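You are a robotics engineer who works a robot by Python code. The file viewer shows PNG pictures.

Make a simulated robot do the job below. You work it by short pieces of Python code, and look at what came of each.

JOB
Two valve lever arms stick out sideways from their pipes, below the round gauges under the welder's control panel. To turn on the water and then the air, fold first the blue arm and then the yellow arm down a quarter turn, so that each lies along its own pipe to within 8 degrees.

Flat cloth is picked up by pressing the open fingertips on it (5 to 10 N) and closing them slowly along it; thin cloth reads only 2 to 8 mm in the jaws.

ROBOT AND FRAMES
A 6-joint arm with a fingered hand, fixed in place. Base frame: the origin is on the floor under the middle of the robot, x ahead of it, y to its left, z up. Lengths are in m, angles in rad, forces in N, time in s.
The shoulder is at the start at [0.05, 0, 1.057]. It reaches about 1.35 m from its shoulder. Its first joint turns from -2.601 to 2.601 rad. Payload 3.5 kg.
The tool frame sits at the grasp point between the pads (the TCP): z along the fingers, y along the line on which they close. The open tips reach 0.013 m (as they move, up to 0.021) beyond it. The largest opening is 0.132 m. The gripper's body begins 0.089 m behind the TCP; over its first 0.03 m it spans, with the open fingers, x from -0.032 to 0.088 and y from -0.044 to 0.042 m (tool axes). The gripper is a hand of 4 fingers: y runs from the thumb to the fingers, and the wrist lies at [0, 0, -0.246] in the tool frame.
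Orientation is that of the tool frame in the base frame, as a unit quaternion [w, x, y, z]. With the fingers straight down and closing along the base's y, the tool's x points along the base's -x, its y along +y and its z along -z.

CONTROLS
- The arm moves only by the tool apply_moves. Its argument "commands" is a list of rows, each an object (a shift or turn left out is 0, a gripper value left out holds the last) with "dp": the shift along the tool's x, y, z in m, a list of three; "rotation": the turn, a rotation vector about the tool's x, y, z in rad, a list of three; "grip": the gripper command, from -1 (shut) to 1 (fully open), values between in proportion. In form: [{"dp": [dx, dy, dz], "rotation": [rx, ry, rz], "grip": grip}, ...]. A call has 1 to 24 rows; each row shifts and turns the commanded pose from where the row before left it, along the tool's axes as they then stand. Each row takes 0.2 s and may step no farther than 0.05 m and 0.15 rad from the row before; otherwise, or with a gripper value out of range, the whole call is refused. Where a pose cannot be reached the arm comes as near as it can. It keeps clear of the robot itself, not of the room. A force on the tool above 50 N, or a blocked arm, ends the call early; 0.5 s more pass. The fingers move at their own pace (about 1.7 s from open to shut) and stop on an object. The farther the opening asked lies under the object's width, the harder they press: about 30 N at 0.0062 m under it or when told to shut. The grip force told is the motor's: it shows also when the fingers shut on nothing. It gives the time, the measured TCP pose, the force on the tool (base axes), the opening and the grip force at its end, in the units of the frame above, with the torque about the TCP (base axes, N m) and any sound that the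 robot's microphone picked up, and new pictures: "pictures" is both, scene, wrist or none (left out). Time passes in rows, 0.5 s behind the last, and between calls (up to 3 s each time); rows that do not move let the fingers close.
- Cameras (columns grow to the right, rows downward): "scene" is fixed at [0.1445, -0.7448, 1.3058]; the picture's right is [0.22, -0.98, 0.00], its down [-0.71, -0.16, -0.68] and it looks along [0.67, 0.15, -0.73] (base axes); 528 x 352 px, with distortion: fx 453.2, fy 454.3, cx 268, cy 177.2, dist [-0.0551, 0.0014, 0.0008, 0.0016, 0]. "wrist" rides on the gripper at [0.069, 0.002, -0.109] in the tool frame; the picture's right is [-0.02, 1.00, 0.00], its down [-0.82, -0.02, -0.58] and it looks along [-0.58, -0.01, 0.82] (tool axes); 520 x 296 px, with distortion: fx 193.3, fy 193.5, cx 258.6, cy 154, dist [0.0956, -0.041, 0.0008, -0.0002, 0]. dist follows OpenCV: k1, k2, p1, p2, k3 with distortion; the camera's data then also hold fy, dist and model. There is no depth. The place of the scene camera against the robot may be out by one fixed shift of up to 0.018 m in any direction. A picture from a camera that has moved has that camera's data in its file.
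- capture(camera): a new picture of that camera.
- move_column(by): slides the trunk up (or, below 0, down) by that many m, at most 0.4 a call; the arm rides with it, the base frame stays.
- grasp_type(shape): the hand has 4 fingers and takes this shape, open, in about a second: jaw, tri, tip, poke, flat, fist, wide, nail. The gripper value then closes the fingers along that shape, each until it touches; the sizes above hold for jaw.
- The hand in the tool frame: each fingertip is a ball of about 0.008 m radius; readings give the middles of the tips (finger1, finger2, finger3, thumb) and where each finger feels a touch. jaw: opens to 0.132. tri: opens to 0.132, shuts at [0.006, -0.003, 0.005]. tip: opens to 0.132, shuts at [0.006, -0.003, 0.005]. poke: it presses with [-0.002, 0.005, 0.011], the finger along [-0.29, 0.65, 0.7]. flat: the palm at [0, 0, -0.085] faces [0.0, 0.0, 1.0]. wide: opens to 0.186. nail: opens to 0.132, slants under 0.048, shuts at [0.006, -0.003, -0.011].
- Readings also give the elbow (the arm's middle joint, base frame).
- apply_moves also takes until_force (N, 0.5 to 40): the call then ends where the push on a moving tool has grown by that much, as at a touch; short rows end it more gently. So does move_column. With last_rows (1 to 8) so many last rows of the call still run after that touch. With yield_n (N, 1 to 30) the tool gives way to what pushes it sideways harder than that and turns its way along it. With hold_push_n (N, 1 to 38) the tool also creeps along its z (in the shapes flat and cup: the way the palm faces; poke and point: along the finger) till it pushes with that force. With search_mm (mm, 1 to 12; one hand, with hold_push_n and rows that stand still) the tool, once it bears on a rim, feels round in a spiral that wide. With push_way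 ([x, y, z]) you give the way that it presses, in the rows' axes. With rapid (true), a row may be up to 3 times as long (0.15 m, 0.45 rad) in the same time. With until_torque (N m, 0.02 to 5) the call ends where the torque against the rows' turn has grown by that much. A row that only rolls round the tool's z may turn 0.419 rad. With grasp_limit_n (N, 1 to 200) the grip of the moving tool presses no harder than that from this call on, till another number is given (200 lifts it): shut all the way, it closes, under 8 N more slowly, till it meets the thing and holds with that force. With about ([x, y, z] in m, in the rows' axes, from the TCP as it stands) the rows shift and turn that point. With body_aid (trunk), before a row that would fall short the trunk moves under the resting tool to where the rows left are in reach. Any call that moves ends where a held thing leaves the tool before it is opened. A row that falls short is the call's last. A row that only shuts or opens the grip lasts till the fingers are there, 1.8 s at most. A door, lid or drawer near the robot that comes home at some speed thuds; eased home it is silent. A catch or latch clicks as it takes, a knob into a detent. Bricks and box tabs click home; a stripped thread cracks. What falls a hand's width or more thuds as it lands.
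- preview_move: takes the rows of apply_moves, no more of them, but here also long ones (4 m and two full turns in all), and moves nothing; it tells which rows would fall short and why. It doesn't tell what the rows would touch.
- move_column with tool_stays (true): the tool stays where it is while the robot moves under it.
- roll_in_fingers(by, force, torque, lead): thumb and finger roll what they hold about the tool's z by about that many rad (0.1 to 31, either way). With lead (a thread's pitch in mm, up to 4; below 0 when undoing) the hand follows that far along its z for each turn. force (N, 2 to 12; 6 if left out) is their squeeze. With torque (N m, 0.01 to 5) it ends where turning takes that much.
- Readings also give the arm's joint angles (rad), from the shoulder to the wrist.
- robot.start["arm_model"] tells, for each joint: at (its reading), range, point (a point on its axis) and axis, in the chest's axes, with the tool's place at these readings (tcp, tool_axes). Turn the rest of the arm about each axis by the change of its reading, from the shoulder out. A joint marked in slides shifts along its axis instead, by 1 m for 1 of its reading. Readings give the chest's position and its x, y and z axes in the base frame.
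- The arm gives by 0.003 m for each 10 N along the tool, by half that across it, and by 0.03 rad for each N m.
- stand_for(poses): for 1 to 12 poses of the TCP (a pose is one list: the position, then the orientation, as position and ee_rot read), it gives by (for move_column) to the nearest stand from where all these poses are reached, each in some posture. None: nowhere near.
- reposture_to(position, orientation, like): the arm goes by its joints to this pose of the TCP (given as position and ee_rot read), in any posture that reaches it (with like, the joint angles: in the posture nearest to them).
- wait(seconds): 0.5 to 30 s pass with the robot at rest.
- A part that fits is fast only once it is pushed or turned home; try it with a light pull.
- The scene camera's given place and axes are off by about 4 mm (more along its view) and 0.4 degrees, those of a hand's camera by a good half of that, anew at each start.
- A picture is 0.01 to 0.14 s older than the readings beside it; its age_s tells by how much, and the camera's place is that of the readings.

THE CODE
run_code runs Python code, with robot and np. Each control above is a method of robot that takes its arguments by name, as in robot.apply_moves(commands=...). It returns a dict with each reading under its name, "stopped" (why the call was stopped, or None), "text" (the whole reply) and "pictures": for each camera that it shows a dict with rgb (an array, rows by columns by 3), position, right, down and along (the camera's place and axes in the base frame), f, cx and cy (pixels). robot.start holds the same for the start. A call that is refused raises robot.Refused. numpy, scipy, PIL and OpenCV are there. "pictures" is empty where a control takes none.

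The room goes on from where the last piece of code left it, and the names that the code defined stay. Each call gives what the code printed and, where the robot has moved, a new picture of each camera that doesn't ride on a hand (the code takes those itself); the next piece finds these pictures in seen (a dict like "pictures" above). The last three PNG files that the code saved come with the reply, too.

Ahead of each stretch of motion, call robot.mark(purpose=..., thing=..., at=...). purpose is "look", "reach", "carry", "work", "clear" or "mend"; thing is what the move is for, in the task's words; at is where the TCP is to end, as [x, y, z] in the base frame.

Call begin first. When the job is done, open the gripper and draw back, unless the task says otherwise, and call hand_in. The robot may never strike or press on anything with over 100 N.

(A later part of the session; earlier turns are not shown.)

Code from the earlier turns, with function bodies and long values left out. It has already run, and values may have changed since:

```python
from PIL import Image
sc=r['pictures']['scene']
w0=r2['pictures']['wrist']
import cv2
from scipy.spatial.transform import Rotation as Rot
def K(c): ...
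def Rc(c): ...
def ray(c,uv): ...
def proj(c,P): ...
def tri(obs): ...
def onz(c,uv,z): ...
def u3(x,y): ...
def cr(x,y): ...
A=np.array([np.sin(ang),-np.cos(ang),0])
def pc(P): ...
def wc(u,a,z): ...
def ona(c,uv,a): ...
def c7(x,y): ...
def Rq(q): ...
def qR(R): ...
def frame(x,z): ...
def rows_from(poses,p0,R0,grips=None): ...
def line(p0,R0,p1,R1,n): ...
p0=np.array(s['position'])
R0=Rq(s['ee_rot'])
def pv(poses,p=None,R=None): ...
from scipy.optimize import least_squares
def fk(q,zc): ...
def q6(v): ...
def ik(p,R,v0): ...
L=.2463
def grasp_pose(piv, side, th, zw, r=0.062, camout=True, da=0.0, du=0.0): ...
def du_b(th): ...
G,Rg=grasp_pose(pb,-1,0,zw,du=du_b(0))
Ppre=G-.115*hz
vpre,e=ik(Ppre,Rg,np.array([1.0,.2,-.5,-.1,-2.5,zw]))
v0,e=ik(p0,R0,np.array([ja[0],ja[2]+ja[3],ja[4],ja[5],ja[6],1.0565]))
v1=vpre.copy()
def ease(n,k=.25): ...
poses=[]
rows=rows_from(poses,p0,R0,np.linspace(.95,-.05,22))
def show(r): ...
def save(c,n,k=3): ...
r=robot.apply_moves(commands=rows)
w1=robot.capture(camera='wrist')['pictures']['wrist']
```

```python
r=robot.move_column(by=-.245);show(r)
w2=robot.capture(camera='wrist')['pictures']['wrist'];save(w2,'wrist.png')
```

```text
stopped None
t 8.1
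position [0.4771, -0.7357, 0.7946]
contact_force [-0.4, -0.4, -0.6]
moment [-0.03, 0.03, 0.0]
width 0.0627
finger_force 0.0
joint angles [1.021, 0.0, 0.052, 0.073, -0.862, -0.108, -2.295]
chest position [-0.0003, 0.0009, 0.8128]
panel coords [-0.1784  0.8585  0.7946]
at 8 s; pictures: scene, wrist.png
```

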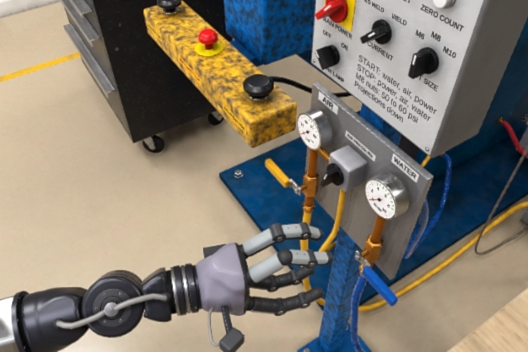

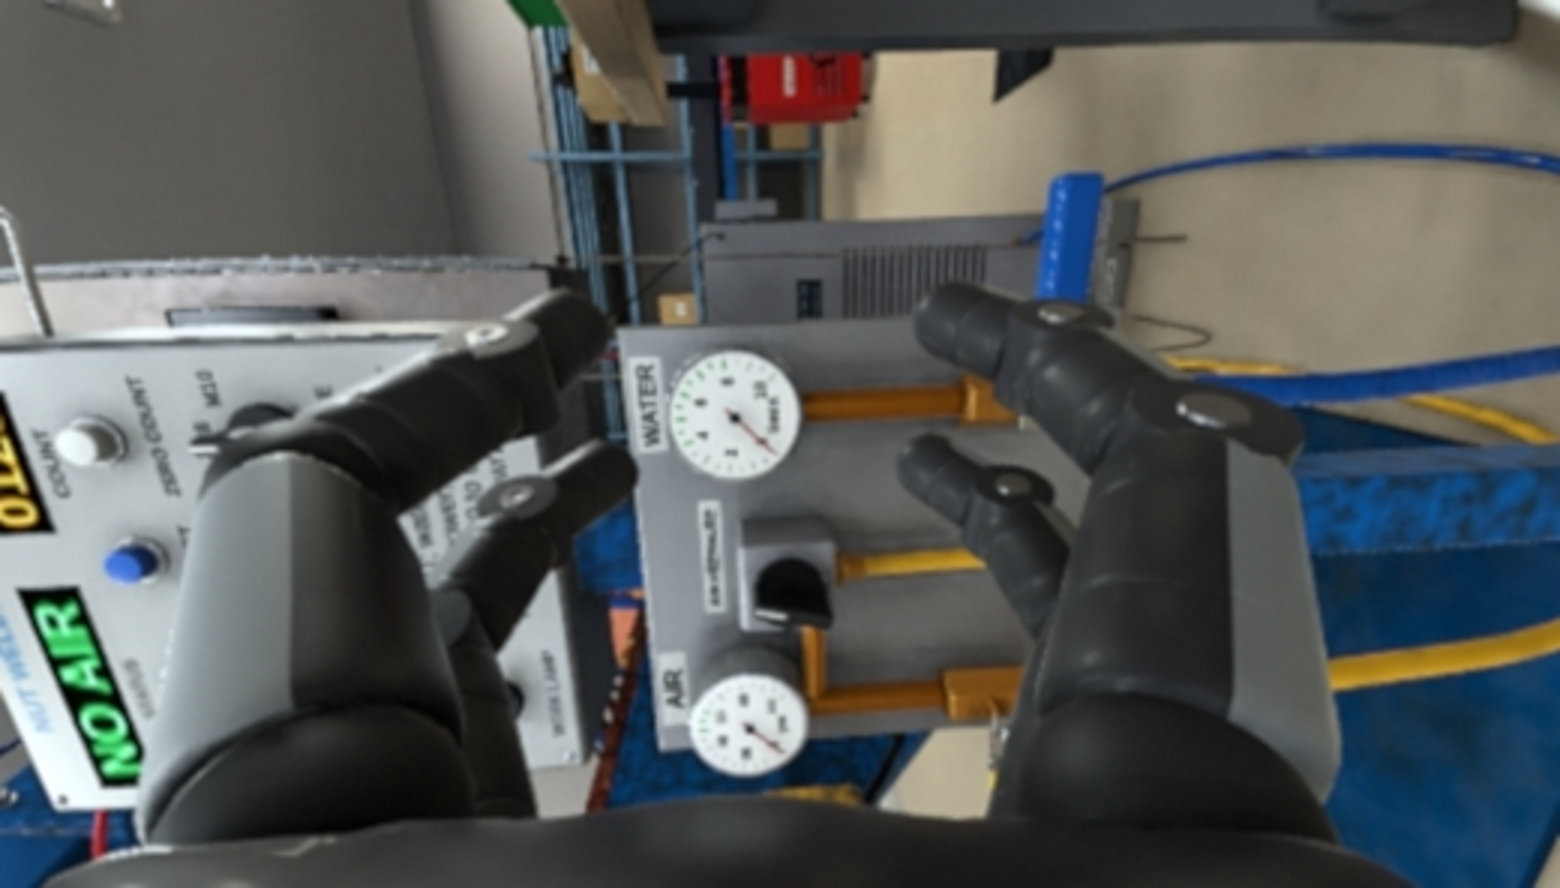

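```python
for nm,o in dict(btip=[(sc,cr(925,1275)),(w2,u3(1078,175))],wg=[(w1,u3(1254,390)),(w2,u3(735,416))],wg3=[(sc,cr(835,657)),(w1,u3(1254,390)),(w2,u3(735,416))],ag=[(sc,cr(405,252)),(w2,u3(749,729))],ynut=[(sc,cr(345,603)),(w1,u3(1458,707)),(w2,u3(998,738))],screw=[(w1,u3(975,724)),(w2,u3(571,756))]).items():
    P,e=tri(o);print(nm,pc(P),e)
```

```text
btip [-0.243   0.9703  0.6735] [0.001, 0.001]
wg [-0.1514  1.0031  0.8054] [0.0004, 0.0004]
wg3 [-0.1508  0.9957  0.8076] [0.0048, 0.004, 0.0029]
ag [0.0251 0.9938 0.8066] [0.0046, 0.0046]
ynut [0.0194 0.9768 0.6783] [0.0043, 0.0041, 0.0011]
screw [0.0584 1.0303 0.913 ] [0.0011, 0.0011]
at 8 s; pictures: none, as the robot has not moved
```

```python
r=robot.move_column(by=-.121);show(r)
w3=robot.capture(camera='wrist')['pictures']['wrist'];save(w3,'wrist.png')
Image.fromarray(w3['rgb'][30:170,200:340]).resize((1120,1120),Image.BICUBIC).save('crop.png')
Image.fromarray(w2['rgb'][30:170,280:420]).resize((1120,1120),Image.BICUBIC).save('crop2.png')
```

```text
stopped None
t 10.0
position [0.4776, -0.7357, 0.6752]
contact_force [-0.2, 0.1, 0.3]
moment [0.0, 0.02, 0.02]
width 0.0627
finger_force 0.1
joint angles [1.021, 0.0, 0.052, 0.073, -0.885, -0.106, -2.272]
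chest position [-0.0009, -0.0, 0.6903]
panel coords [-0.178   0.8589  0.6752]
at 10 s; pictures: scene, wrist.png, crop.png, crop2.png
```

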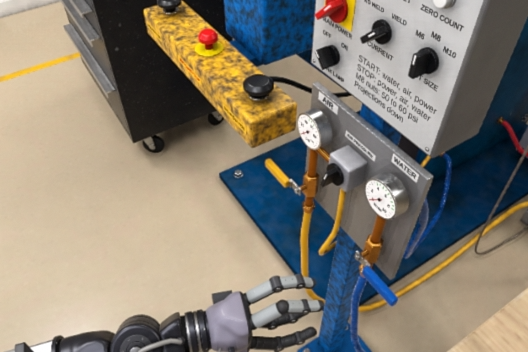

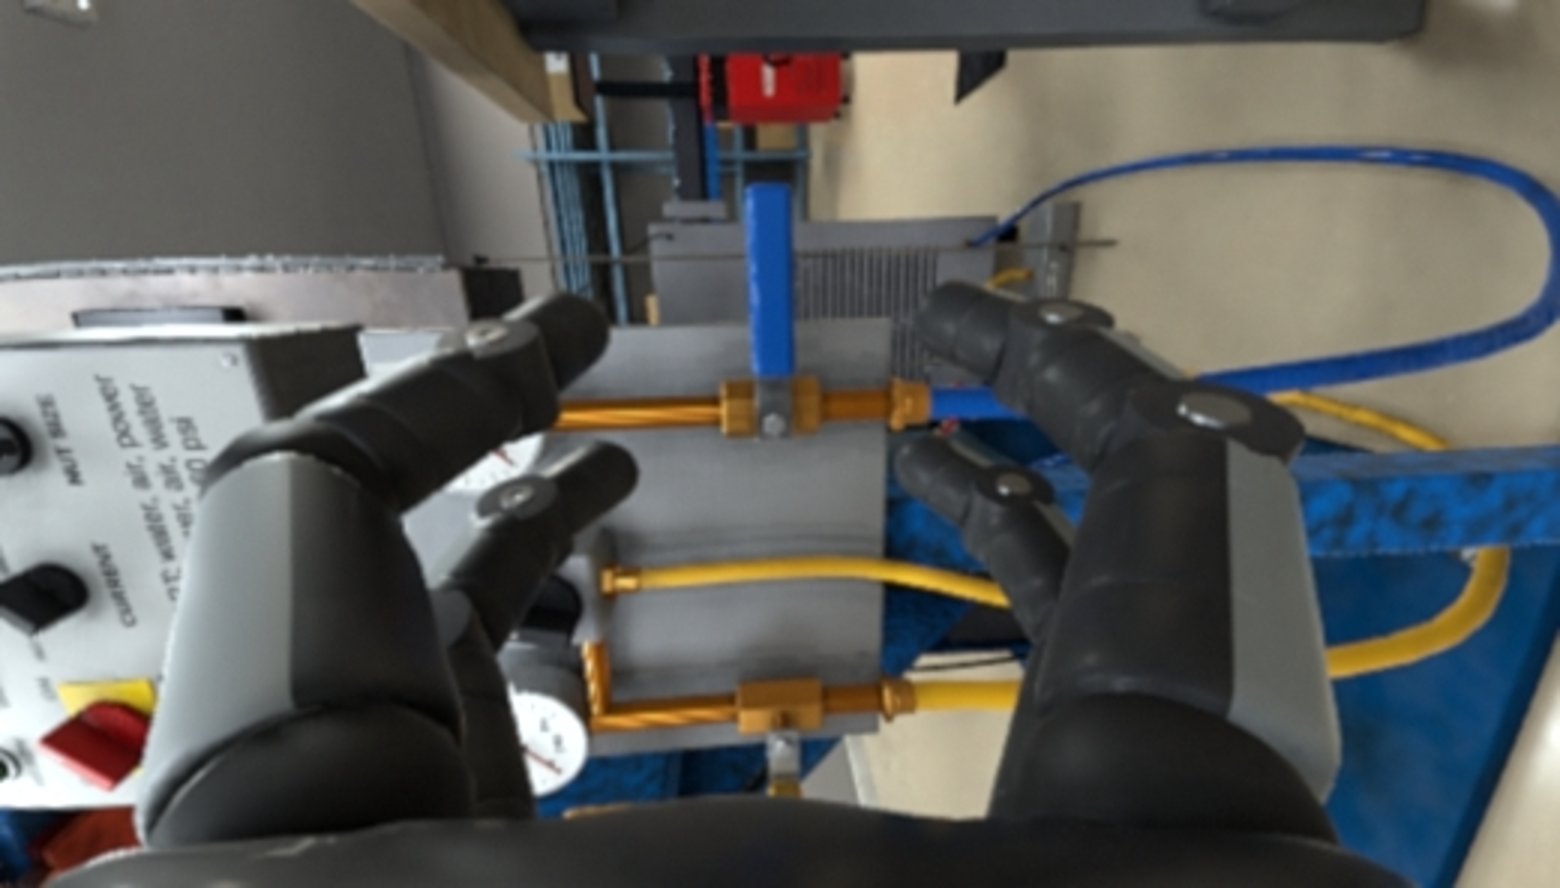

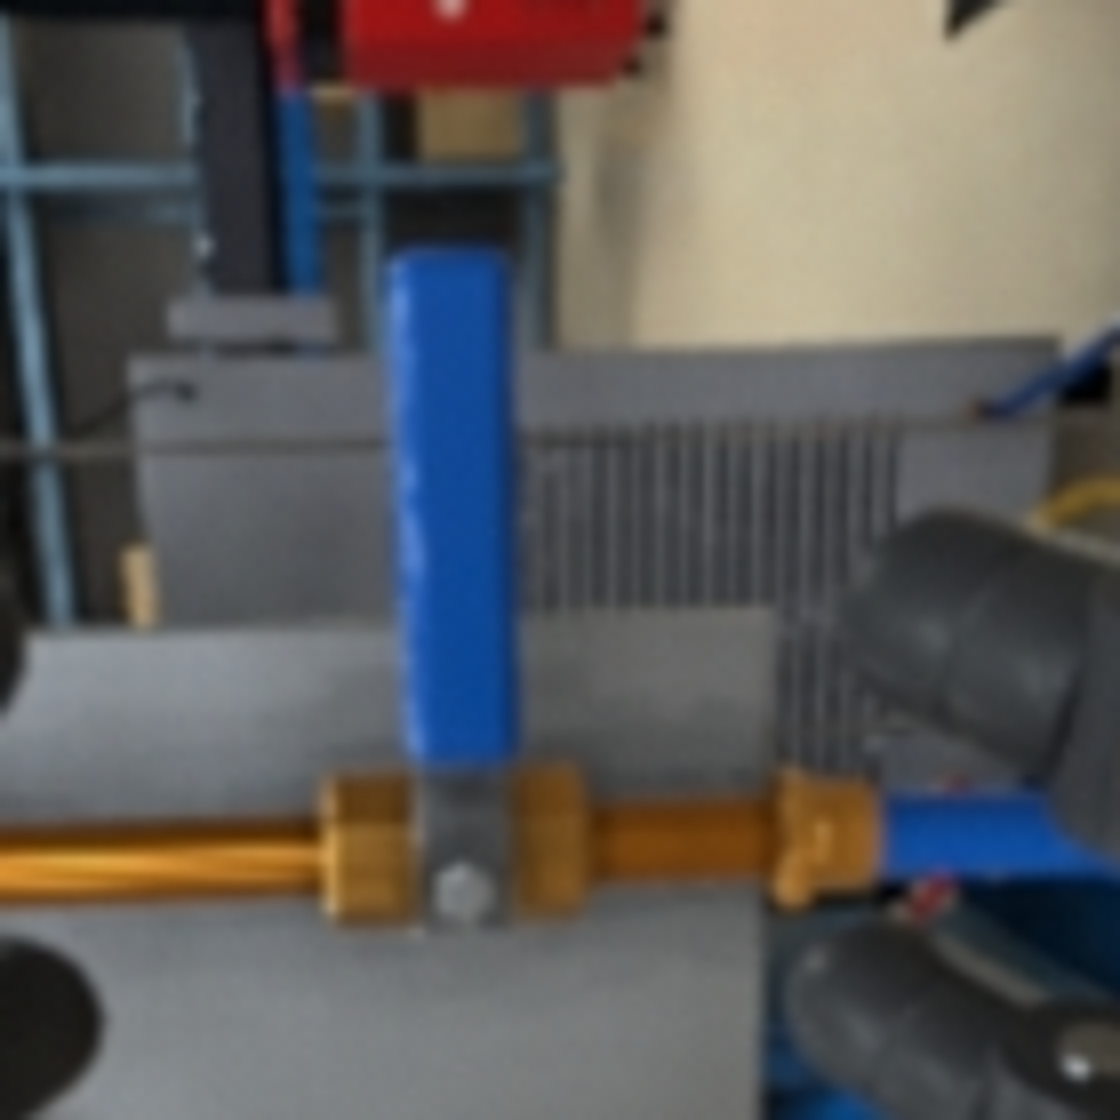

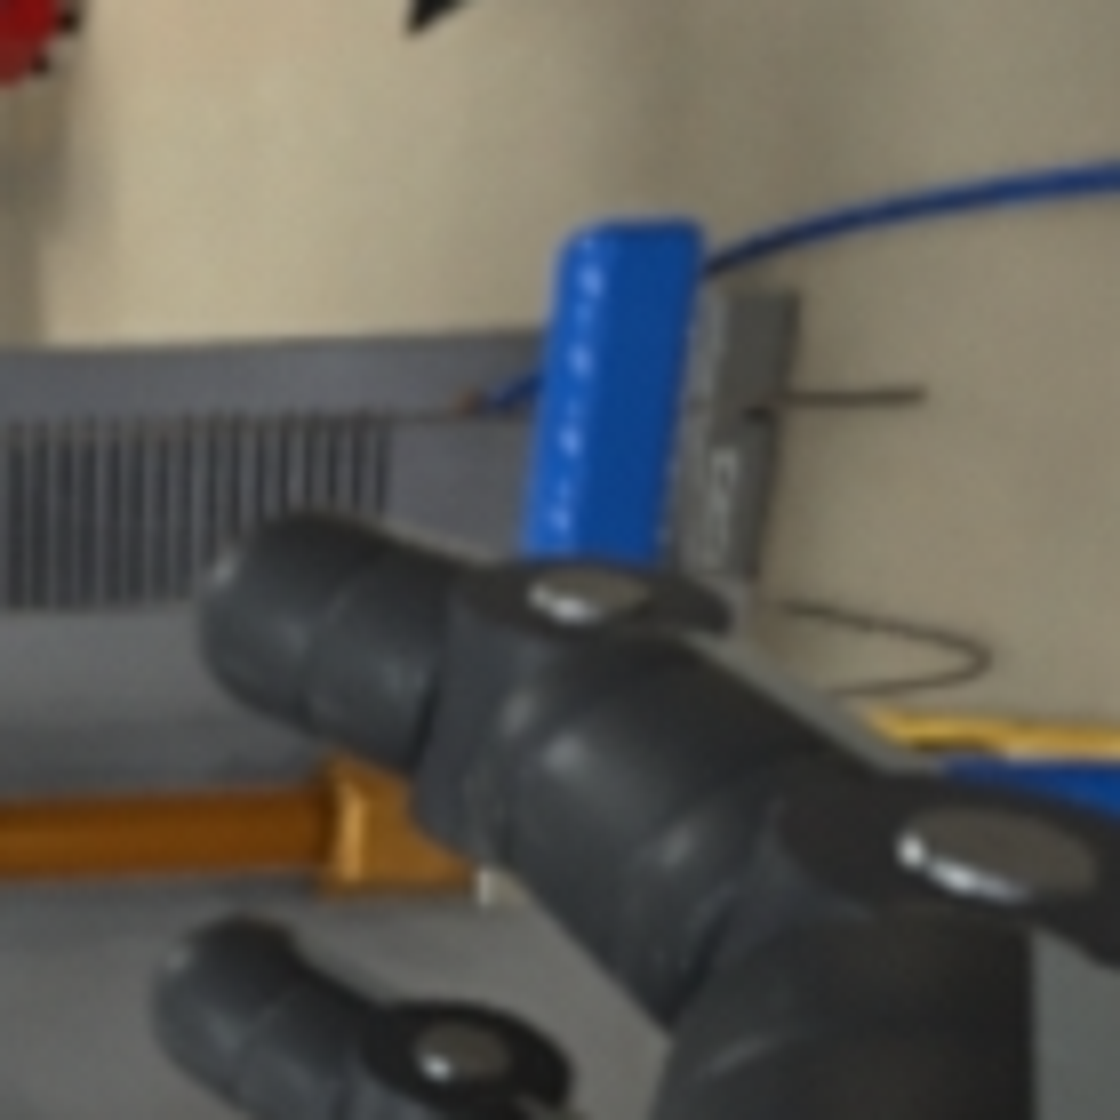

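```python
def k3(x,y): return (200+(x+.5)/8-.5,30+(y+.5)/8-.5)
def k2(x,y): return (280+(x+.5)/8-.5,30+(y+.5)/8-.5)
for nm,o in dict(btip_mid=[(w3,k3(449,250)),(w2,k2(632,222))],btip_lowfront=[(w3,k3(510,255)),(w2,k2(704,225))],
  bnut_sc=[(w3,k3(463,890)),(sc,cr(705,990))],
  bbodytop=[(w3,k3(325,850)),(w2,k2(335,830))],
  ynut=[(w1,u3(1458,707)),(w3,u3(783,748))],ynut2=[(w1,u3(1458,707)),(w2,u3(998,738)),(w3,u3(783,748))],
  yclamp=[(w0,(100/8-.5,30+335/8-.5)),(w1,u3(1510,660)),(w3,u3(898,696))],
  ytip=[(w0,(405/8-.5,30+660/8-.5)),(w1,u3(1422,850))],
  ag=[(w2,u3(749,729)),(w3,u3(527,751))],
  plate_lr=[(w3,k3(776,608)),(sc,cr(905,1140))],
  ).items():
    P,e=tri(o);print(nm,pc(P),e)
for a in (.965,.97,.975,.98,.985):
    print(a,'nut',pc(ona(w3,k3(463,890),a)),'sleeve',pc(ona(w3,k3(463,762),a)),'tip',pc(ona(w3,k3(449,248),a)),'w',pc(ona(w3,k3(392,400),a))[2]-pc(ona(w3,k3(515,400),a))[2])
for a in (1.005,1.015,1.025): print(a,'pipe',pc(ona(w3,k3(680,842),a)),pc(ona(w3,k3(100,865),a)),'ypipe',pc(ona(w3,u3(850,698),a)))
```

```text
btip_mid [-0.2459  0.9803  0.6681] [0.0, 0.0]
btip_lowfront [-0.2446  0.9766  0.6597] [0.0, 0.0]
bnut_sc [-0.1478  0.981   0.6698] [0.0041, 0.0041]
bbodytop [-0.1525  1.0108  0.6921] [0.0006, 0.0006]
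ynut [0.0257 0.9876 0.6679] [0.0009, 0.0009]
ynut2 [0.0263 0.9871 0.6697] [0.0021, 0.0032, 0.0018]
yclamp [0.0217 1.016  0.5987] [0.0016, 0.0019, 0.0006]
ytip [0.116  0.9774 0.6676] [0.0033, 0.0033]
ag [0.0301 1.0049 0.8059] [0.0009, 0.0009]
plate_lr [-0.1897  1.0314  0.6062] [0.0021, 0.0021]
0.965 nut [-0.1557  0.965   0.6694] sleeve [-0.1753  0.965   0.6689] tip [-0.244   0.965   0.6689] w 0.01710938578622745
0.97 nut [-0.1545  0.97    0.6692] sleeve [-0.1746  0.97    0.6686] tip [-0.2447  0.97    0.6686] w 0.017478078834245014
0.975 nut [-0.1533  0.975   0.6689] sleeve [-0.1738  0.975   0.6684] tip [-0.2454  0.975   0.6684] w 0.01784677188226269
0.98 nut [-0.1521  0.98    0.6687] sleeve [-0.173   0.98    0.6681] tip [-0.2461  0.98    0.6681] w 0.018215464930280256
0.985 nut [-0.1509  0.985   0.6684] sleeve [-0.1722  0.985   0.6679] tip [-0.2468  0.985   0.6679] w 0.018584157978297933
1.005 pipe [-0.1533  1.005   0.6281] [-0.1531  1.005   0.7313] ypipe [0.013  1.005  0.6288]
1.015 pipe [-0.1512  1.015   0.6261] [-0.1509  1.015   0.7331] ypipe [0.0212 1.015  0.6269]
1.025 pipe [-0.1491  1.025   0.6242] [-0.1488  1.025   0.735 ] ypipe [0.0295 1.025  0.6249]
at 10 s; pictures: none, as the robot has not moved
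```

```python
print(r['fingertips'])
def cur(r): return np.array(r['position']),Rq(r['ee_rot'])
p,R=cur(r)
tips=np.array([p+R@np.array(t) for t in r['fingertips']])
uv=proj(w3,tips);print((uv+.5)*3-.5)
im=cv2.resize(w3['rgb'],None,fx=6,fy=6,interpolation=cv2.INTER_CUBIC)
for t,q in zip(tips,uv):
    d=(t-w3['position'])@w3['along'];cv2.circle(im,tuple(((q+.5)*6).astype(int).tolist()),int(.008/d*193.3*6),(255,0,0),1)
Image.fromarray(im[450:1150,950:2150]).save('crop.png')
pb=wc(-.151,.978,.668);zw=.6905
def du_b(th): return .014*np.cos(th)-.012*np.sin(th)
G,Rg=grasp_pose(pb,-1,0,zw,r=.060,du=du_b(0))
def flat_path(pA,RA,pB,RB,ts,zw):
    out=[];rv=Rot.from_matrix(RA.T@RB).as_rotvec()
    for t in ts:
        Rt=RA@Rot.from_rotvec(rv*t).as_matrix();pt=pA+(pB-pA)*t;pt=pt.copy();pt[2]=zw+L*Rt[2,2];out.append((pt,Rt))
    return out
app=flat_path(p,R,G,Rg,ease(10,.35),zw)
turn=[grasp_pose(pb,-1,t,zw,r=.060,du=du_b(t)) for t in np.pi/2*np.arange(1,15)/14]
print(robot.preview_move(commands=rows_from(app+turn,p,R))['text'])
v=vpre.copy()
for P_,R_ in app+turn:
    v,e=ik(P_,R_,v);print(pc(P_),v)
```

```text
[[0.0176, 0.0395, 0.0059], [-0.0183, 0.0391, 0.005], [-0.0179, -0.0392, 0.0052], [0.0178, -0.0387, 0.0053]]
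[[955.7297 348.2821]
 [932.0693 485.3571]
 [616.5242 489.5853]
 [587.6215 356.6639]]
every row is in reach
fingertips at the last pose, as now bent (base frame): [[0.606, -0.772, 0.589], [0.615, -0.78, 0.622], [0.562, -0.837, 0.623], [0.553, -0.829, 0.589]]
[-0.179   0.8624  0.6738] [ 1.0209  0.1295 -0.8789 -0.1064 -2.2791  0.6904]
[-0.1817  0.8723  0.6733] [ 1.0218  0.1398 -0.856  -0.1066 -2.3027  0.6904]
[-0.1857  0.8866  0.6726] [ 1.023   0.1546 -0.8236 -0.1071 -2.3364  0.6904]
[-0.1901  0.9025  0.6718] [ 1.0242  0.1711 -0.7883 -0.1079 -2.373   0.6904]
[-0.1945  0.9185  0.671 ] [ 1.0254  0.1878 -0.7538 -0.1088 -2.4087  0.6904]
[-0.1989  0.9344  0.6702] [ 1.0266  0.2044 -0.7204 -0.1099 -2.4434  0.6904]
[-0.2033  0.9504  0.6694] [ 1.0277  0.2209 -0.6883 -0.1112 -2.4768  0.6904]
[-0.2073  0.9646  0.6687] [ 1.0286  0.2358 -0.6604 -0.1125 -2.5058  0.6904]
[-0.21    0.9745  0.6682] [ 1.0292  0.246  -0.6417 -0.1134 -2.5254  0.6904]
[-0.211  0.978  0.668] [ 1.0295  0.2497 -0.6351 -0.1138 -2.5322  0.6904]
[-0.2106  0.978   0.6613] [ 1.0313  0.2502 -0.4584 -0.1327 -2.5993  0.6904]
[-0.2095  0.978   0.6546] [ 1.0334  0.2507 -0.3054 -0.1532 -2.6428  0.6904]
[-0.2076  0.978   0.6482] [ 1.0356  0.2511 -0.1703 -0.1753 -2.6683  0.6904]
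[-0.2051  0.978   0.642 ] [ 1.0381  0.2516 -0.0495 -0.1986 -2.6796  0.6904]
[-0.2018  0.978   0.6361] [ 1.0406  0.252   0.0596 -0.2232 -2.6793  0.6904]
[-0.1979  0.978   0.6306] [ 1.0433  0.2525  0.1588 -0.2489 -2.669   0.6904]
[-0.1934  0.978   0.6256] [ 1.0459  0.2531  0.2497 -0.2755 -2.6504  0.6904]
[-0.1884  0.978   0.6211] [ 1.0486  0.2537  0.3332 -0.3028 -2.6244  0.6904]
[-0.1829  0.978   0.6172] [ 1.0513  0.2543  0.4106 -0.3306 -2.592   0.6904]
[-0.177   0.978   0.6139] [ 1.0539  0.255   0.4826 -0.3586 -2.554   0.6905]
[-0.1708  0.978   0.6114] [ 1.0564  0.2558  0.5499 -0.3864 -2.511   0.6905]
[-0.1644  0.978   0.6095] [ 1.0587  0.2566  0.6133 -0.4139 -2.4636  0.6905]
[-0.1577  0.978   0.6084] [ 1.0609  0.2574  0.6733 -0.4406 -2.4123  0.6905]
[-0.151  0.978  0.608] [ 1.0629  0.2582  0.7304 -0.4664 -2.3575  0.6905]
at 10 s; pictures: scene, crop.png
```

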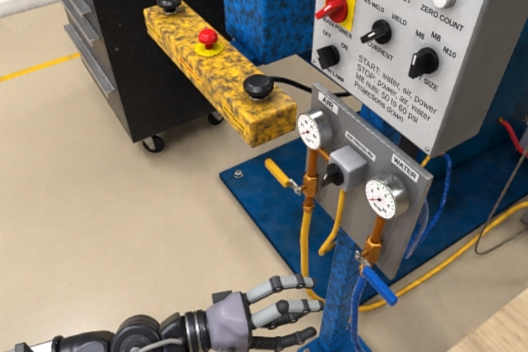

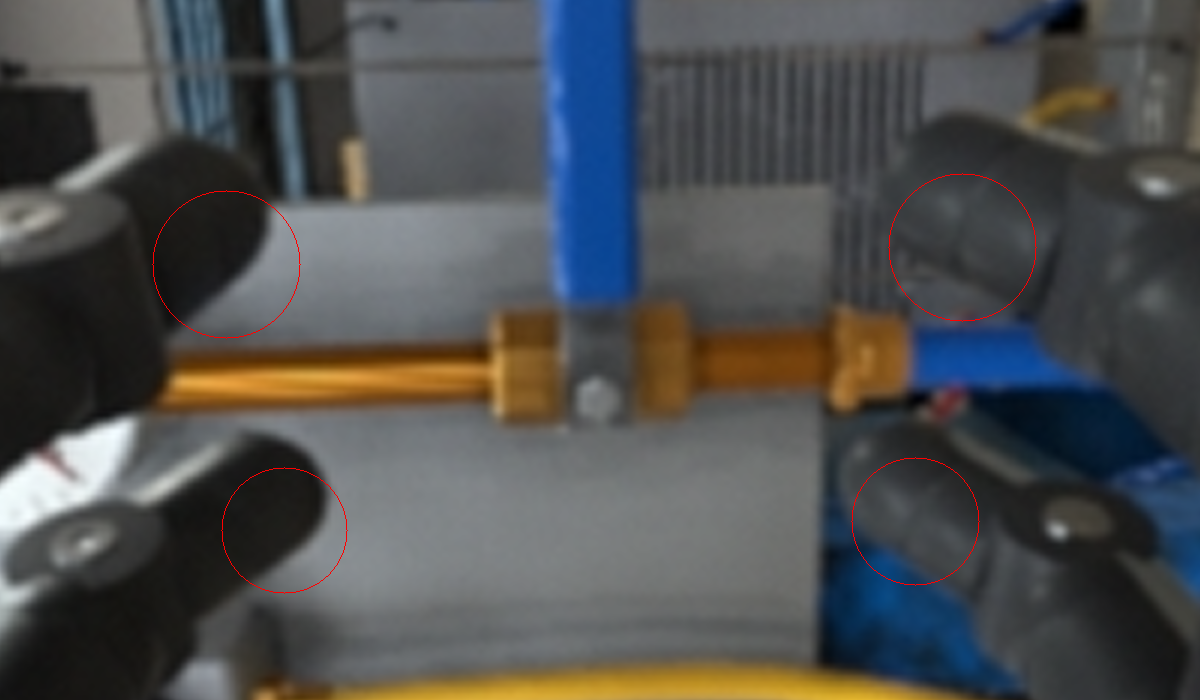

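```python
sc3=seen['scene']
def ft(x,y): return ((950+x+.5)/6-.5,(450+y+.5)/6-.5)
tipuv=[ft(950,185),ft(902,483),ft(265,492),ft(200,205)]
tipl=np.array([[.018,.0392,.005],[-.018,.0392,.005],[-.018,-.0392,.005],[.018,-.0392,.005]])
def adj(c,d):  # d: shift and turn in the camera's own axes
    c2=dict(c);M=Rc(c);c2['position']=np.array(c['position'])+M@d[:3];M=M@Rot.from_rotvec(d[3:6]).as_matrix()
    c2['right'],c2['down'],c2['along']=M.T;return c2
Mt=R.T@Rc(w3);print('cam in tool',R.T@(w3['position']-p),Mt.T)
f=lambda d:(proj(adj(w3,np.r_[d,0,0,0]),p+tipl@R.T)-tipuv).ravel()
o=least_squares(f,np.zeros(3));print('shift(tool)',Mt@o.x,o.fun)
tracks=dict(
 btip=[('w',w3,k3(449,250)),('w',w2,k2(632,222)),('s',sc,cr(925,1275))],
 bnut=[('w',w3,k3(463,890)),('s',sc,cr(705,990))],
 ynut=[('w',w1,u3(1458,707)),('w',w2,u3(998,738)),('w',w3,u3(783,748)),('s',sc,cr(343,603))],
 yclamp=[('w',w0,(100/8-.5,30+335/8-.5)),('w',w1,u3(1510,660)),('w',w3,u3(898,696)),('s',sc,cr(410,712))],
 ytip=[('w',w0,(405/8-.5,30+660/8-.5)),('w',w1,u3(1422,850)),('s',sc,cr(168,425))],
 ag=[('w',w2,u3(749,729)),('w',w3,u3(527,751)),('s',sc,cr(405,252))],
 wg=[('w',w1,u3(1254,390)),('w',w2,u3(735,416)),('s',sc,cr(835,657))],
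 screw=[('w',w1,u3(975,724)),('w',w2,u3(571,756)),('s',sc,u3(941,183))],
 screw2=[('w',w3,u3(229,360)),('s',sc,u3(1281,447))],
 bolt=[('s',sc,u3(714,520)),('w',w0,u3(757,463))],
 ped=[('s',sc,u3(917,1050)),('w',w0,u3(440,52))],
 zero=[('w',w1,u3(640,420)),('w',w2,u3(86,443))],
 reset=[('w',w1,u3(652,530)),('w',w2,u3(126,565))],
)
def bundle(tracks,usetips):
    names=list(tracks);X0=np.array([tri([(c,uv) for _,c,uv in tracks[n]])[0] for n in names])
    def f(x):
        dw,ds=x[:6],x[6:12];X=x[12:].reshape(-1,3);e=[]
        for n,P in zip(names,X):
            for k,c,uv in tracks[n]: e+=list((proj(adj(c,dw if k=='w' else ds),P)[0]-uv)/.7)
        if usetips: e+=list((proj(adj(w3,dw),p+tipl@R.T)-tipuv).ravel()/1.5)
        return np.r_[e,dw[:3]/.003,dw[3:]/.004,ds[:3]/.011,ds[3:]/.006]
    o=least_squares(f,np.r_[np.zeros(12),X0.ravel()],x_scale=.01,loss='soft_l1')
    print('wrist',o.x[:6],'tool',Mt@o.x[:3],'scene',Rc(sc)@o.x[6:9],o.x[9:12],'cost',o.cost)
    for n,P in zip(names,o.x[12:].reshape(-1,3)): print('  ',n,pc(P))
    return o.x
xa=bundle(tracks,False);xb=bundle(tracks,True)
im=cv2.resize(sc3['rgb'],None,fx=8,fy=8,interpolation=cv2.INTER_CUBIC)
for x_,col in((xa,(255,0,0)),(xb,(0,255,0))):
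    for q in proj(adj(sc3,x_[6:12]),p+tipl@R.T): cv2.circle(im,tuple(((q+.5)*8).astype(int).tolist()),42,col,1)
Image.fromarray(im[2100:2816,1900:2800]).save('crop.png')
```

```text
cam in tool [ 0.0704  0.0028 -0.1097] [[-0.0238  0.9997 -0.0001]
 [-0.8162 -0.0195 -0.5773]
 [-0.5772 -0.0136  0.8165]]
shift(tool) [-0.0055  0.0016 -0.0016] [ 0.1456  1.0759  0.5658 -1.2202 -0.0185 -0.6377 -0.6036  0.4962]
wrist [ 0.0018  0.001  -0.0014 -0.0042  0.0047  0.0033] tool [-0.0001  0.0018 -0.0018] scene [ 0.0013 -0.0076 -0.0001] [-0.0019 -0.0026  0.002 ] cost 14.315870270262385
   btip [-0.2442  0.9785  0.665 ]
   bnut [-0.1476  0.9863  0.6656]
   ynut [0.0271 0.9828 0.6663]
   yclamp [0.0242 1.0129 0.5964]
   ytip [0.1191 0.9748 0.667 ]
   ag [0.0281 0.9985 0.8021]
   wg [-0.1494  0.9998  0.8025]
   screw [0.0615 1.0278 0.9106]
   screw2 [-0.1784  1.0289  0.9121]
   bolt [0.6423 1.1679 0.0613]
   ped [-0.0377  1.0026  0.0222]
   zero [-0.1447  1.0207  1.0962]
   reset [-0.0855  1.0174  1.0955]
wrist [ 0.001   0.0049  0.0015 -0.0033  0.0049  0.0035] tool [-0.0049  0.0009 -0.0016] scene [ 0.0053 -0.0059  0.0003] [-0.0013 -0.0025  0.0017] cost 16.348404724477444
   btip [-0.2399  0.9803  0.6656]
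   bnut [-0.1433  0.9881  0.6663]
   ynut [0.0313 0.9847 0.667 ]
   yclamp [0.0281 1.0145 0.5976]
   ytip [0.1226 0.9762 0.6686]
   ag [0.0323 1.0003 0.8028]
   wg [-0.1452  1.0016  0.8032]
   screw [0.0657 1.0297 0.9113]
   screw2 [-0.1742  1.0307  0.9128]
   bolt [0.6407 1.1668 0.0694]
   ped [-0.034   1.0041  0.0259]
   zero [-0.1405  1.0226  1.0969]
   reset [-0.0813  1.0193  1.0963]
at 10 s; pictures: crop.png
```

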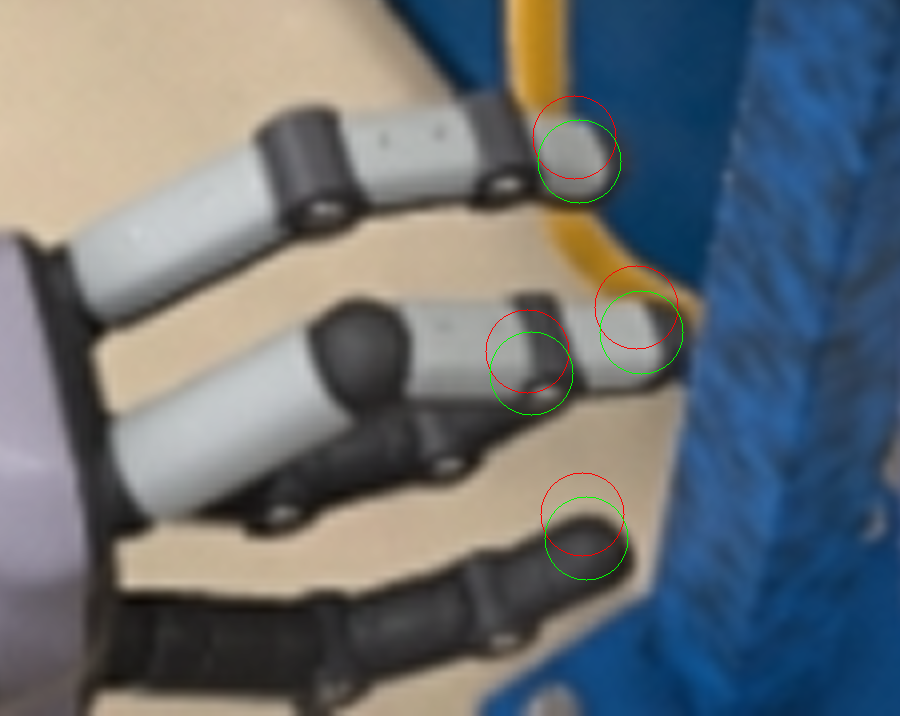

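```python
dw,ds=xb[:6],xb[6:12]
pb=wc(-.1455,.982,.6662)
G,Rg=grasp_pose(pb,-1,0,zw,r=.060,du=du_b(0))
app=flat_path(p,R,G,Rg,ease(9,.35),zw)
robot.mark(purpose='reach',thing='blue valve lever arm',at=G.tolist())
r=robot.apply_moves(commands=rows_from(app,p,R,np.linspace(-.09,-.36,9)));show(r)
w4=robot.capture(camera='wrist')['pictures']['wrist'];save(w4,'wrist.png')
```

```text
stopped None
t 12.3
position [0.5454, -0.8418, 0.6666]
contact_force [-0.1, 0.9, 0.7]
moment [0.01, -0.01, 0.01]
width 0.041
finger_force 0.1
joint angles [1.021, 0.0, 0.115, 0.136, -0.658, -0.122, -2.512]
chest position [-0.0001, -0.0003, 0.6898]
panel coords [-0.2044  0.982   0.6666]
at 12 s; pictures: scene, wrist.png
```

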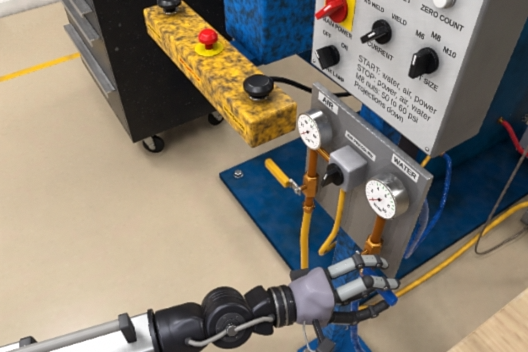

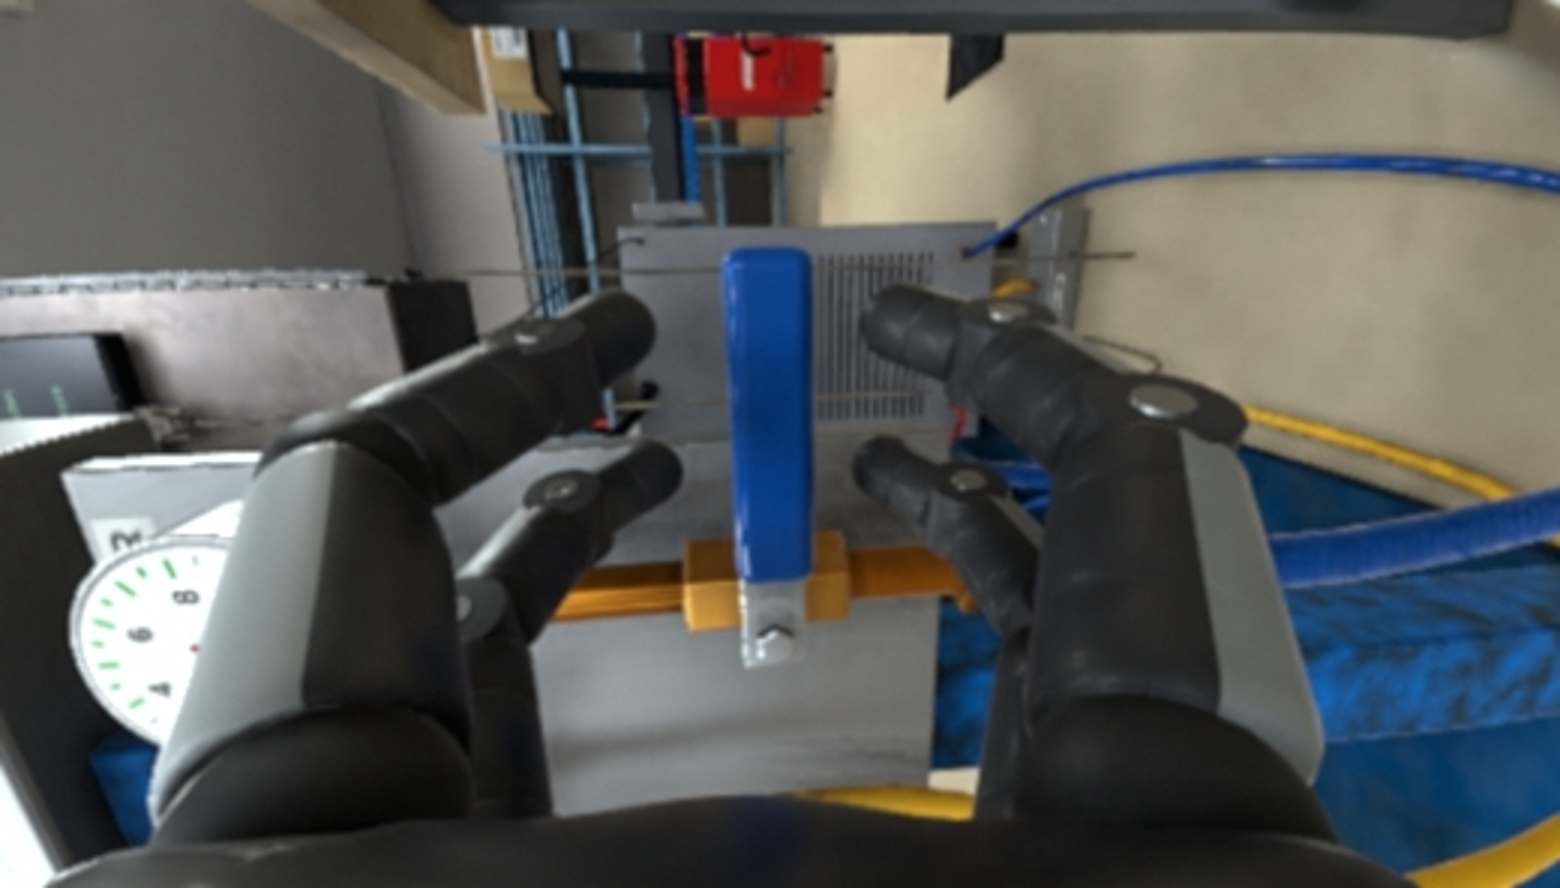

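```python
W=lambda c:adj(c,dw)
print('nut',[ (pc(x[0]),x[1]) for x in [tri([(W(w3),k3(463,890)),(W(w4),u3(774,645))])]])
print('sleeve',[ (pc(x[0]),x[1]) for x in [tri([(W(w3),k3(463,762)),(W(w4),u3(776,581))])]])
print('tip',[ (pc(x[0]),x[1]) for x in [tri([(W(w3),k3(449,248)),(W(w4),u3(767,249)),(W(w2),k2(632,222))])]])
print('body',[ (pc(x[0]),x[1]) for x in [tri([(W(w3),k3(455,845)),(W(w4),u3(767,580))])]])
p,R=cur(r)
for t in r['fingertips']: print(pc(p+R@np.array(t)))
Image.fromarray(w4['rgb'][70:240,190:330]).resize((980,1190),Image.BICUBIC).save('crop.png')
```

```text
nut [(array([-0.1462,  0.9796,  0.6664]), [0.0002, 0.0002])]
sleeve [(array([-0.1684,  0.9711,  0.6662]), [0.0002, 0.0002])]
tip [(array([-0.239 ,  0.9789,  0.6658]), [0.001, 0.0016, 0.0007])]
body [(array([-0.1474,  1.0091,  0.6658]), [0.0004, 0.0004])]
[-0.2235  0.9785  0.6398]
[-0.189   0.9892  0.6379]
[-0.1885  0.995   0.6932]
[-0.2228  0.9851  0.697 ]
at 12 s; pictures: crop.png
```

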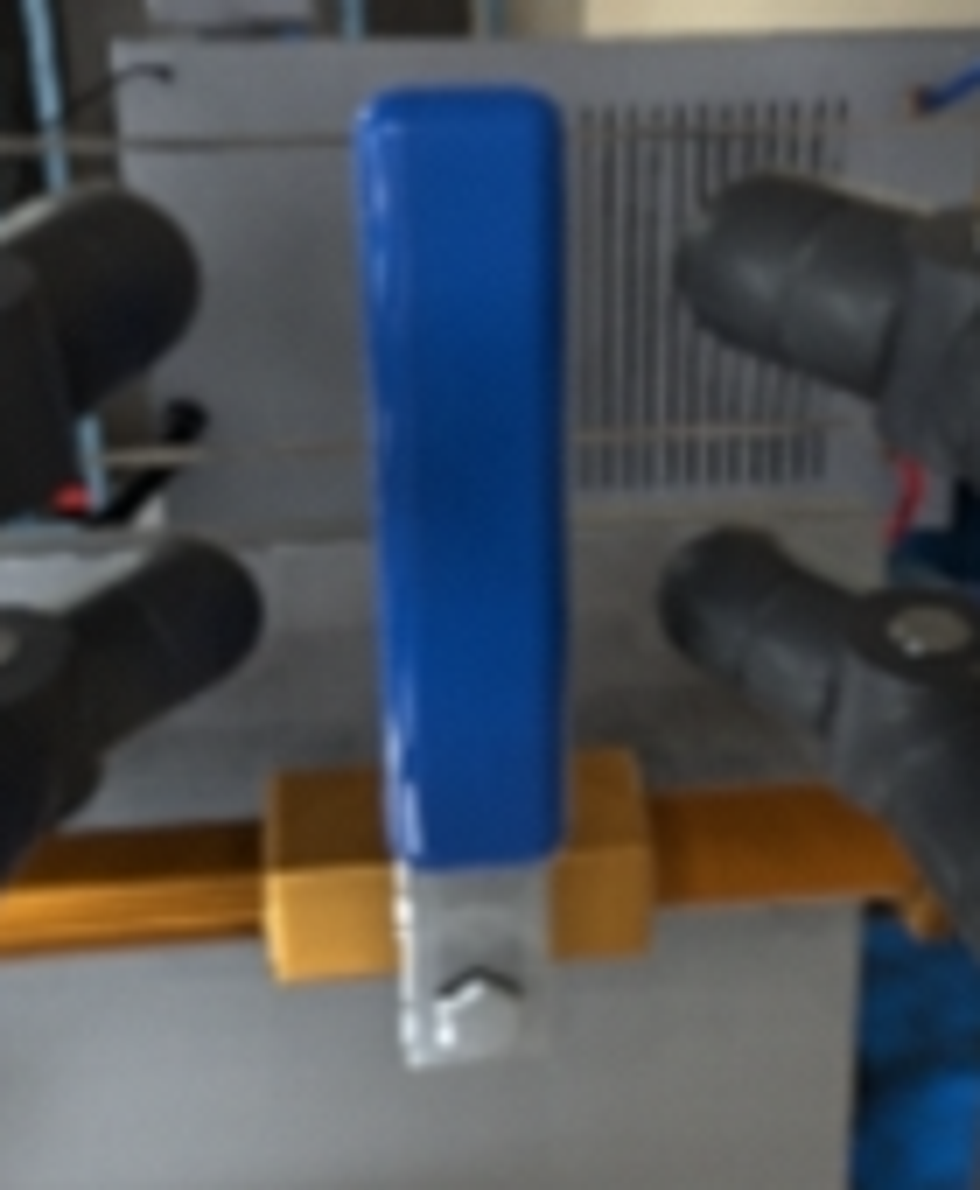

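```python
pb=wc(-.146,.979,.6662)
Gc,Rc_=grasp_pose(pb,-1,0,zw,r=.060,du=du_b(0))
robot.mark(purpose='reach',thing='blue valve lever arm',at=Gc.tolist())
rows=rows_from([(Gc,Rc_)],G,Rg,[-.6])+[{'grip':-.84}]
r=robot.apply_moves(commands=rows,grasp_limit_n=16);print(r['text'])
w5=robot.capture(camera='wrist')['pictures']['wrist'];save(w5,'wrist.png')
```

```text
t: 13.9
position: [0.543, -0.8406, 0.666]
ee_rot: [0.147, -0.185, 0.717, -0.656]
contact_force: [1.5, -1.8, 0.4]
moment: [0.03, 0.0, -0.06]
width: 0.0175
finger_force: 16.1
shape: jaw
fingertips: [[0.0173, 0.0148, 0.0035], [-0.0186, 0.0141, 0.0036], [-0.0186, -0.0141, 0.0038], [0.0174, -0.0126, 0.0037]]
touch: [[0.0185, 0.0098, 0.004], [-0.0179, 0.0097, 0.0036], [-0.0183, -0.0088, 0.0017], [0.0176, -0.0087, 0.0035]]
joint angles: [1.021, 0.0, 0.115, 0.136, -0.656, -0.122, -2.513]
elbow: [0.3802, -0.5346, 0.69]
joints allow a turn about the tool's z of: [5.585, -0.524]
trunk travel left (down, up): [-0.356, 0.614]
chest position: [0.0, -0.0004, 0.6898]
chest axes: [[1.0, 0.0, -0.0002], [0.0, 1.0, 0.0002], [0.0002, -0.0002, 1.0]]
at 14 s; pictures: scene, wrist.png
```

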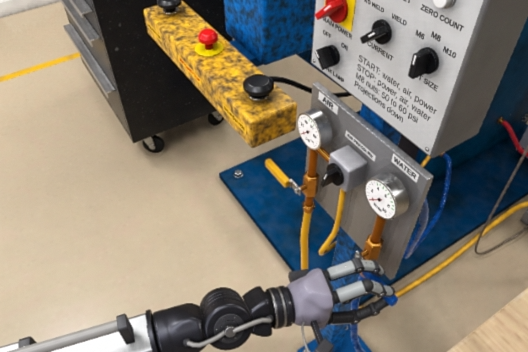

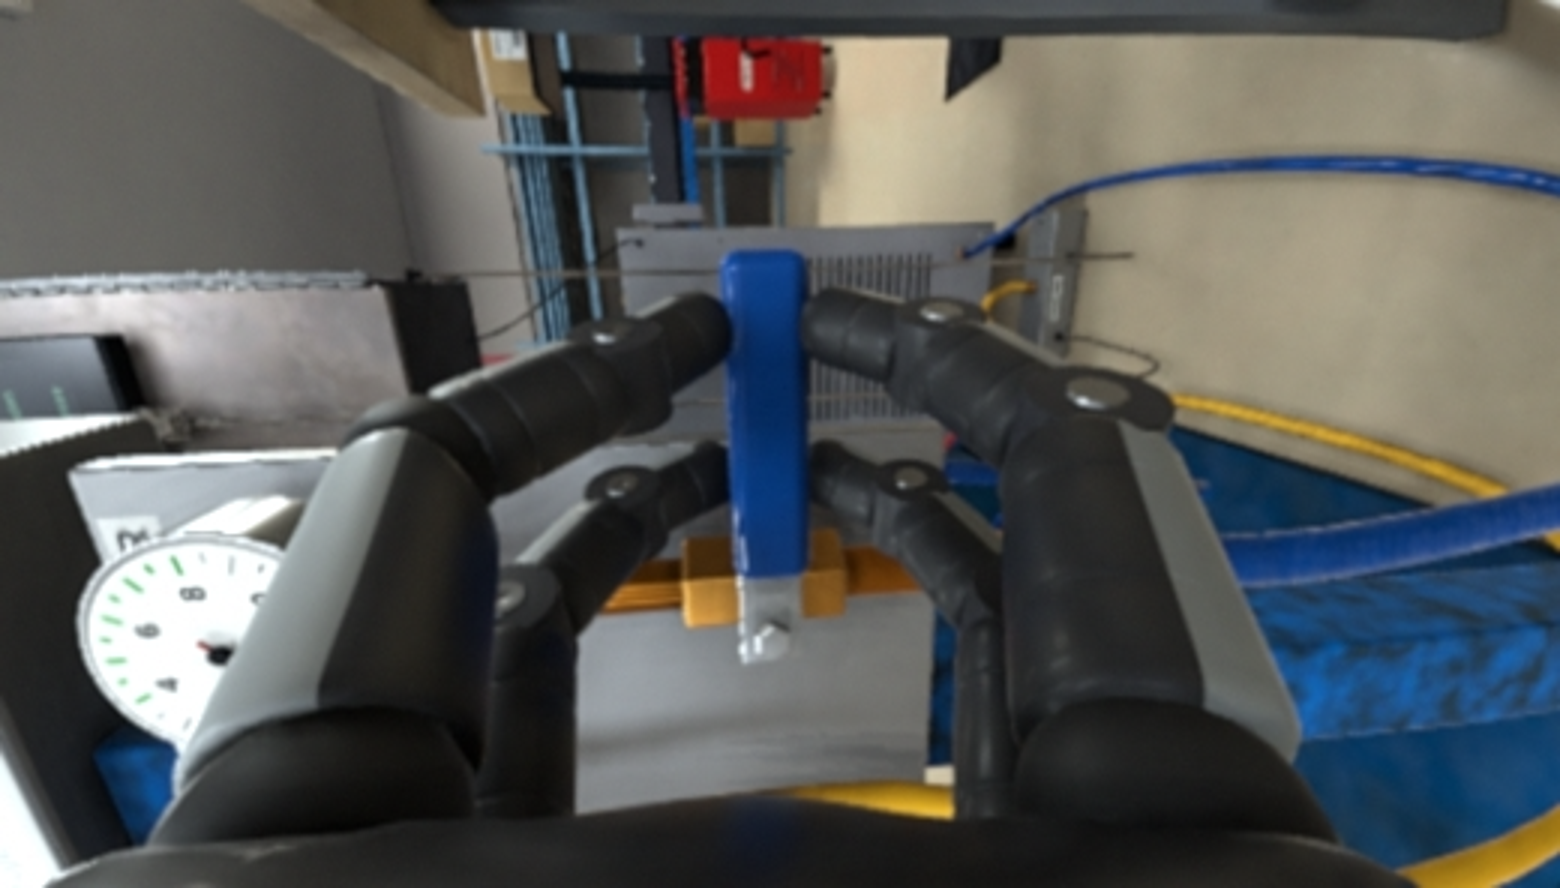

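```python
turn=[grasp_pose(pb,-1,t,zw,r=.060,du=du_b(t)) for t in np.pi/2*ease(18,.2)]
rows=rows_from(turn,Gc,Rc_)
print(max(np.linalg.norm(x['rotation']) for x in rows))
robot.mark(purpose='work',thing='blue valve lever arm',at=turn[-1][0].tolist())
r=robot.apply_moves(commands=rows,until_force=28);print(r['text']);print(pc(np.array(r['position'])),pc(turn[-1][0]))
w6=robot.capture(camera='wrist')['pictures']['wrist'];save(w6,'wrist.png')
```

```text
0.10207034765639673
t: 18.4
position: [0.5844, -0.7995, 0.605]
ee_rot: [0.533, 0.292, 0.766, -0.21]
contact_force: [-2.9, -4.5, 0.1]
moment: [-0.1, 0.08, 0.09]
width: 0.0179
finger_force: 15.6
shape: jaw
fingertips: [[0.0183, 0.013, 0.0042], [-0.0186, 0.0141, 0.0036], [-0.0186, -0.0141, 0.0038], [0.019, -0.0154, 0.0035]]
touch: [[0.0188, 0.0076, 0.0036], [-0.0177, 0.008, 0.0025], [-0.0164, -0.0096, 0.0014], [0.0186, -0.0105, 0.0052]]
joint angles: [1.056, 0.0, 0.12, 0.14, 0.703, -0.466, -2.342]
elbow: [0.3675, -0.5586, 0.6897]
joints allow a turn about the tool's z of: [5.236, -0.698]
trunk travel left (down, up): [-0.356, 0.614]
chest position: [0.0, -0.0007, 0.6898]
chest axes: [[1.0, 0.0, -0.0002], [0.0, 1.0, 0.0006], [0.0002, -0.0006, 1.0]]
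[-0.147   0.9793  0.605 ] [-0.146   0.979   0.6062]
at 19 s; pictures: scene, wrist.png
```

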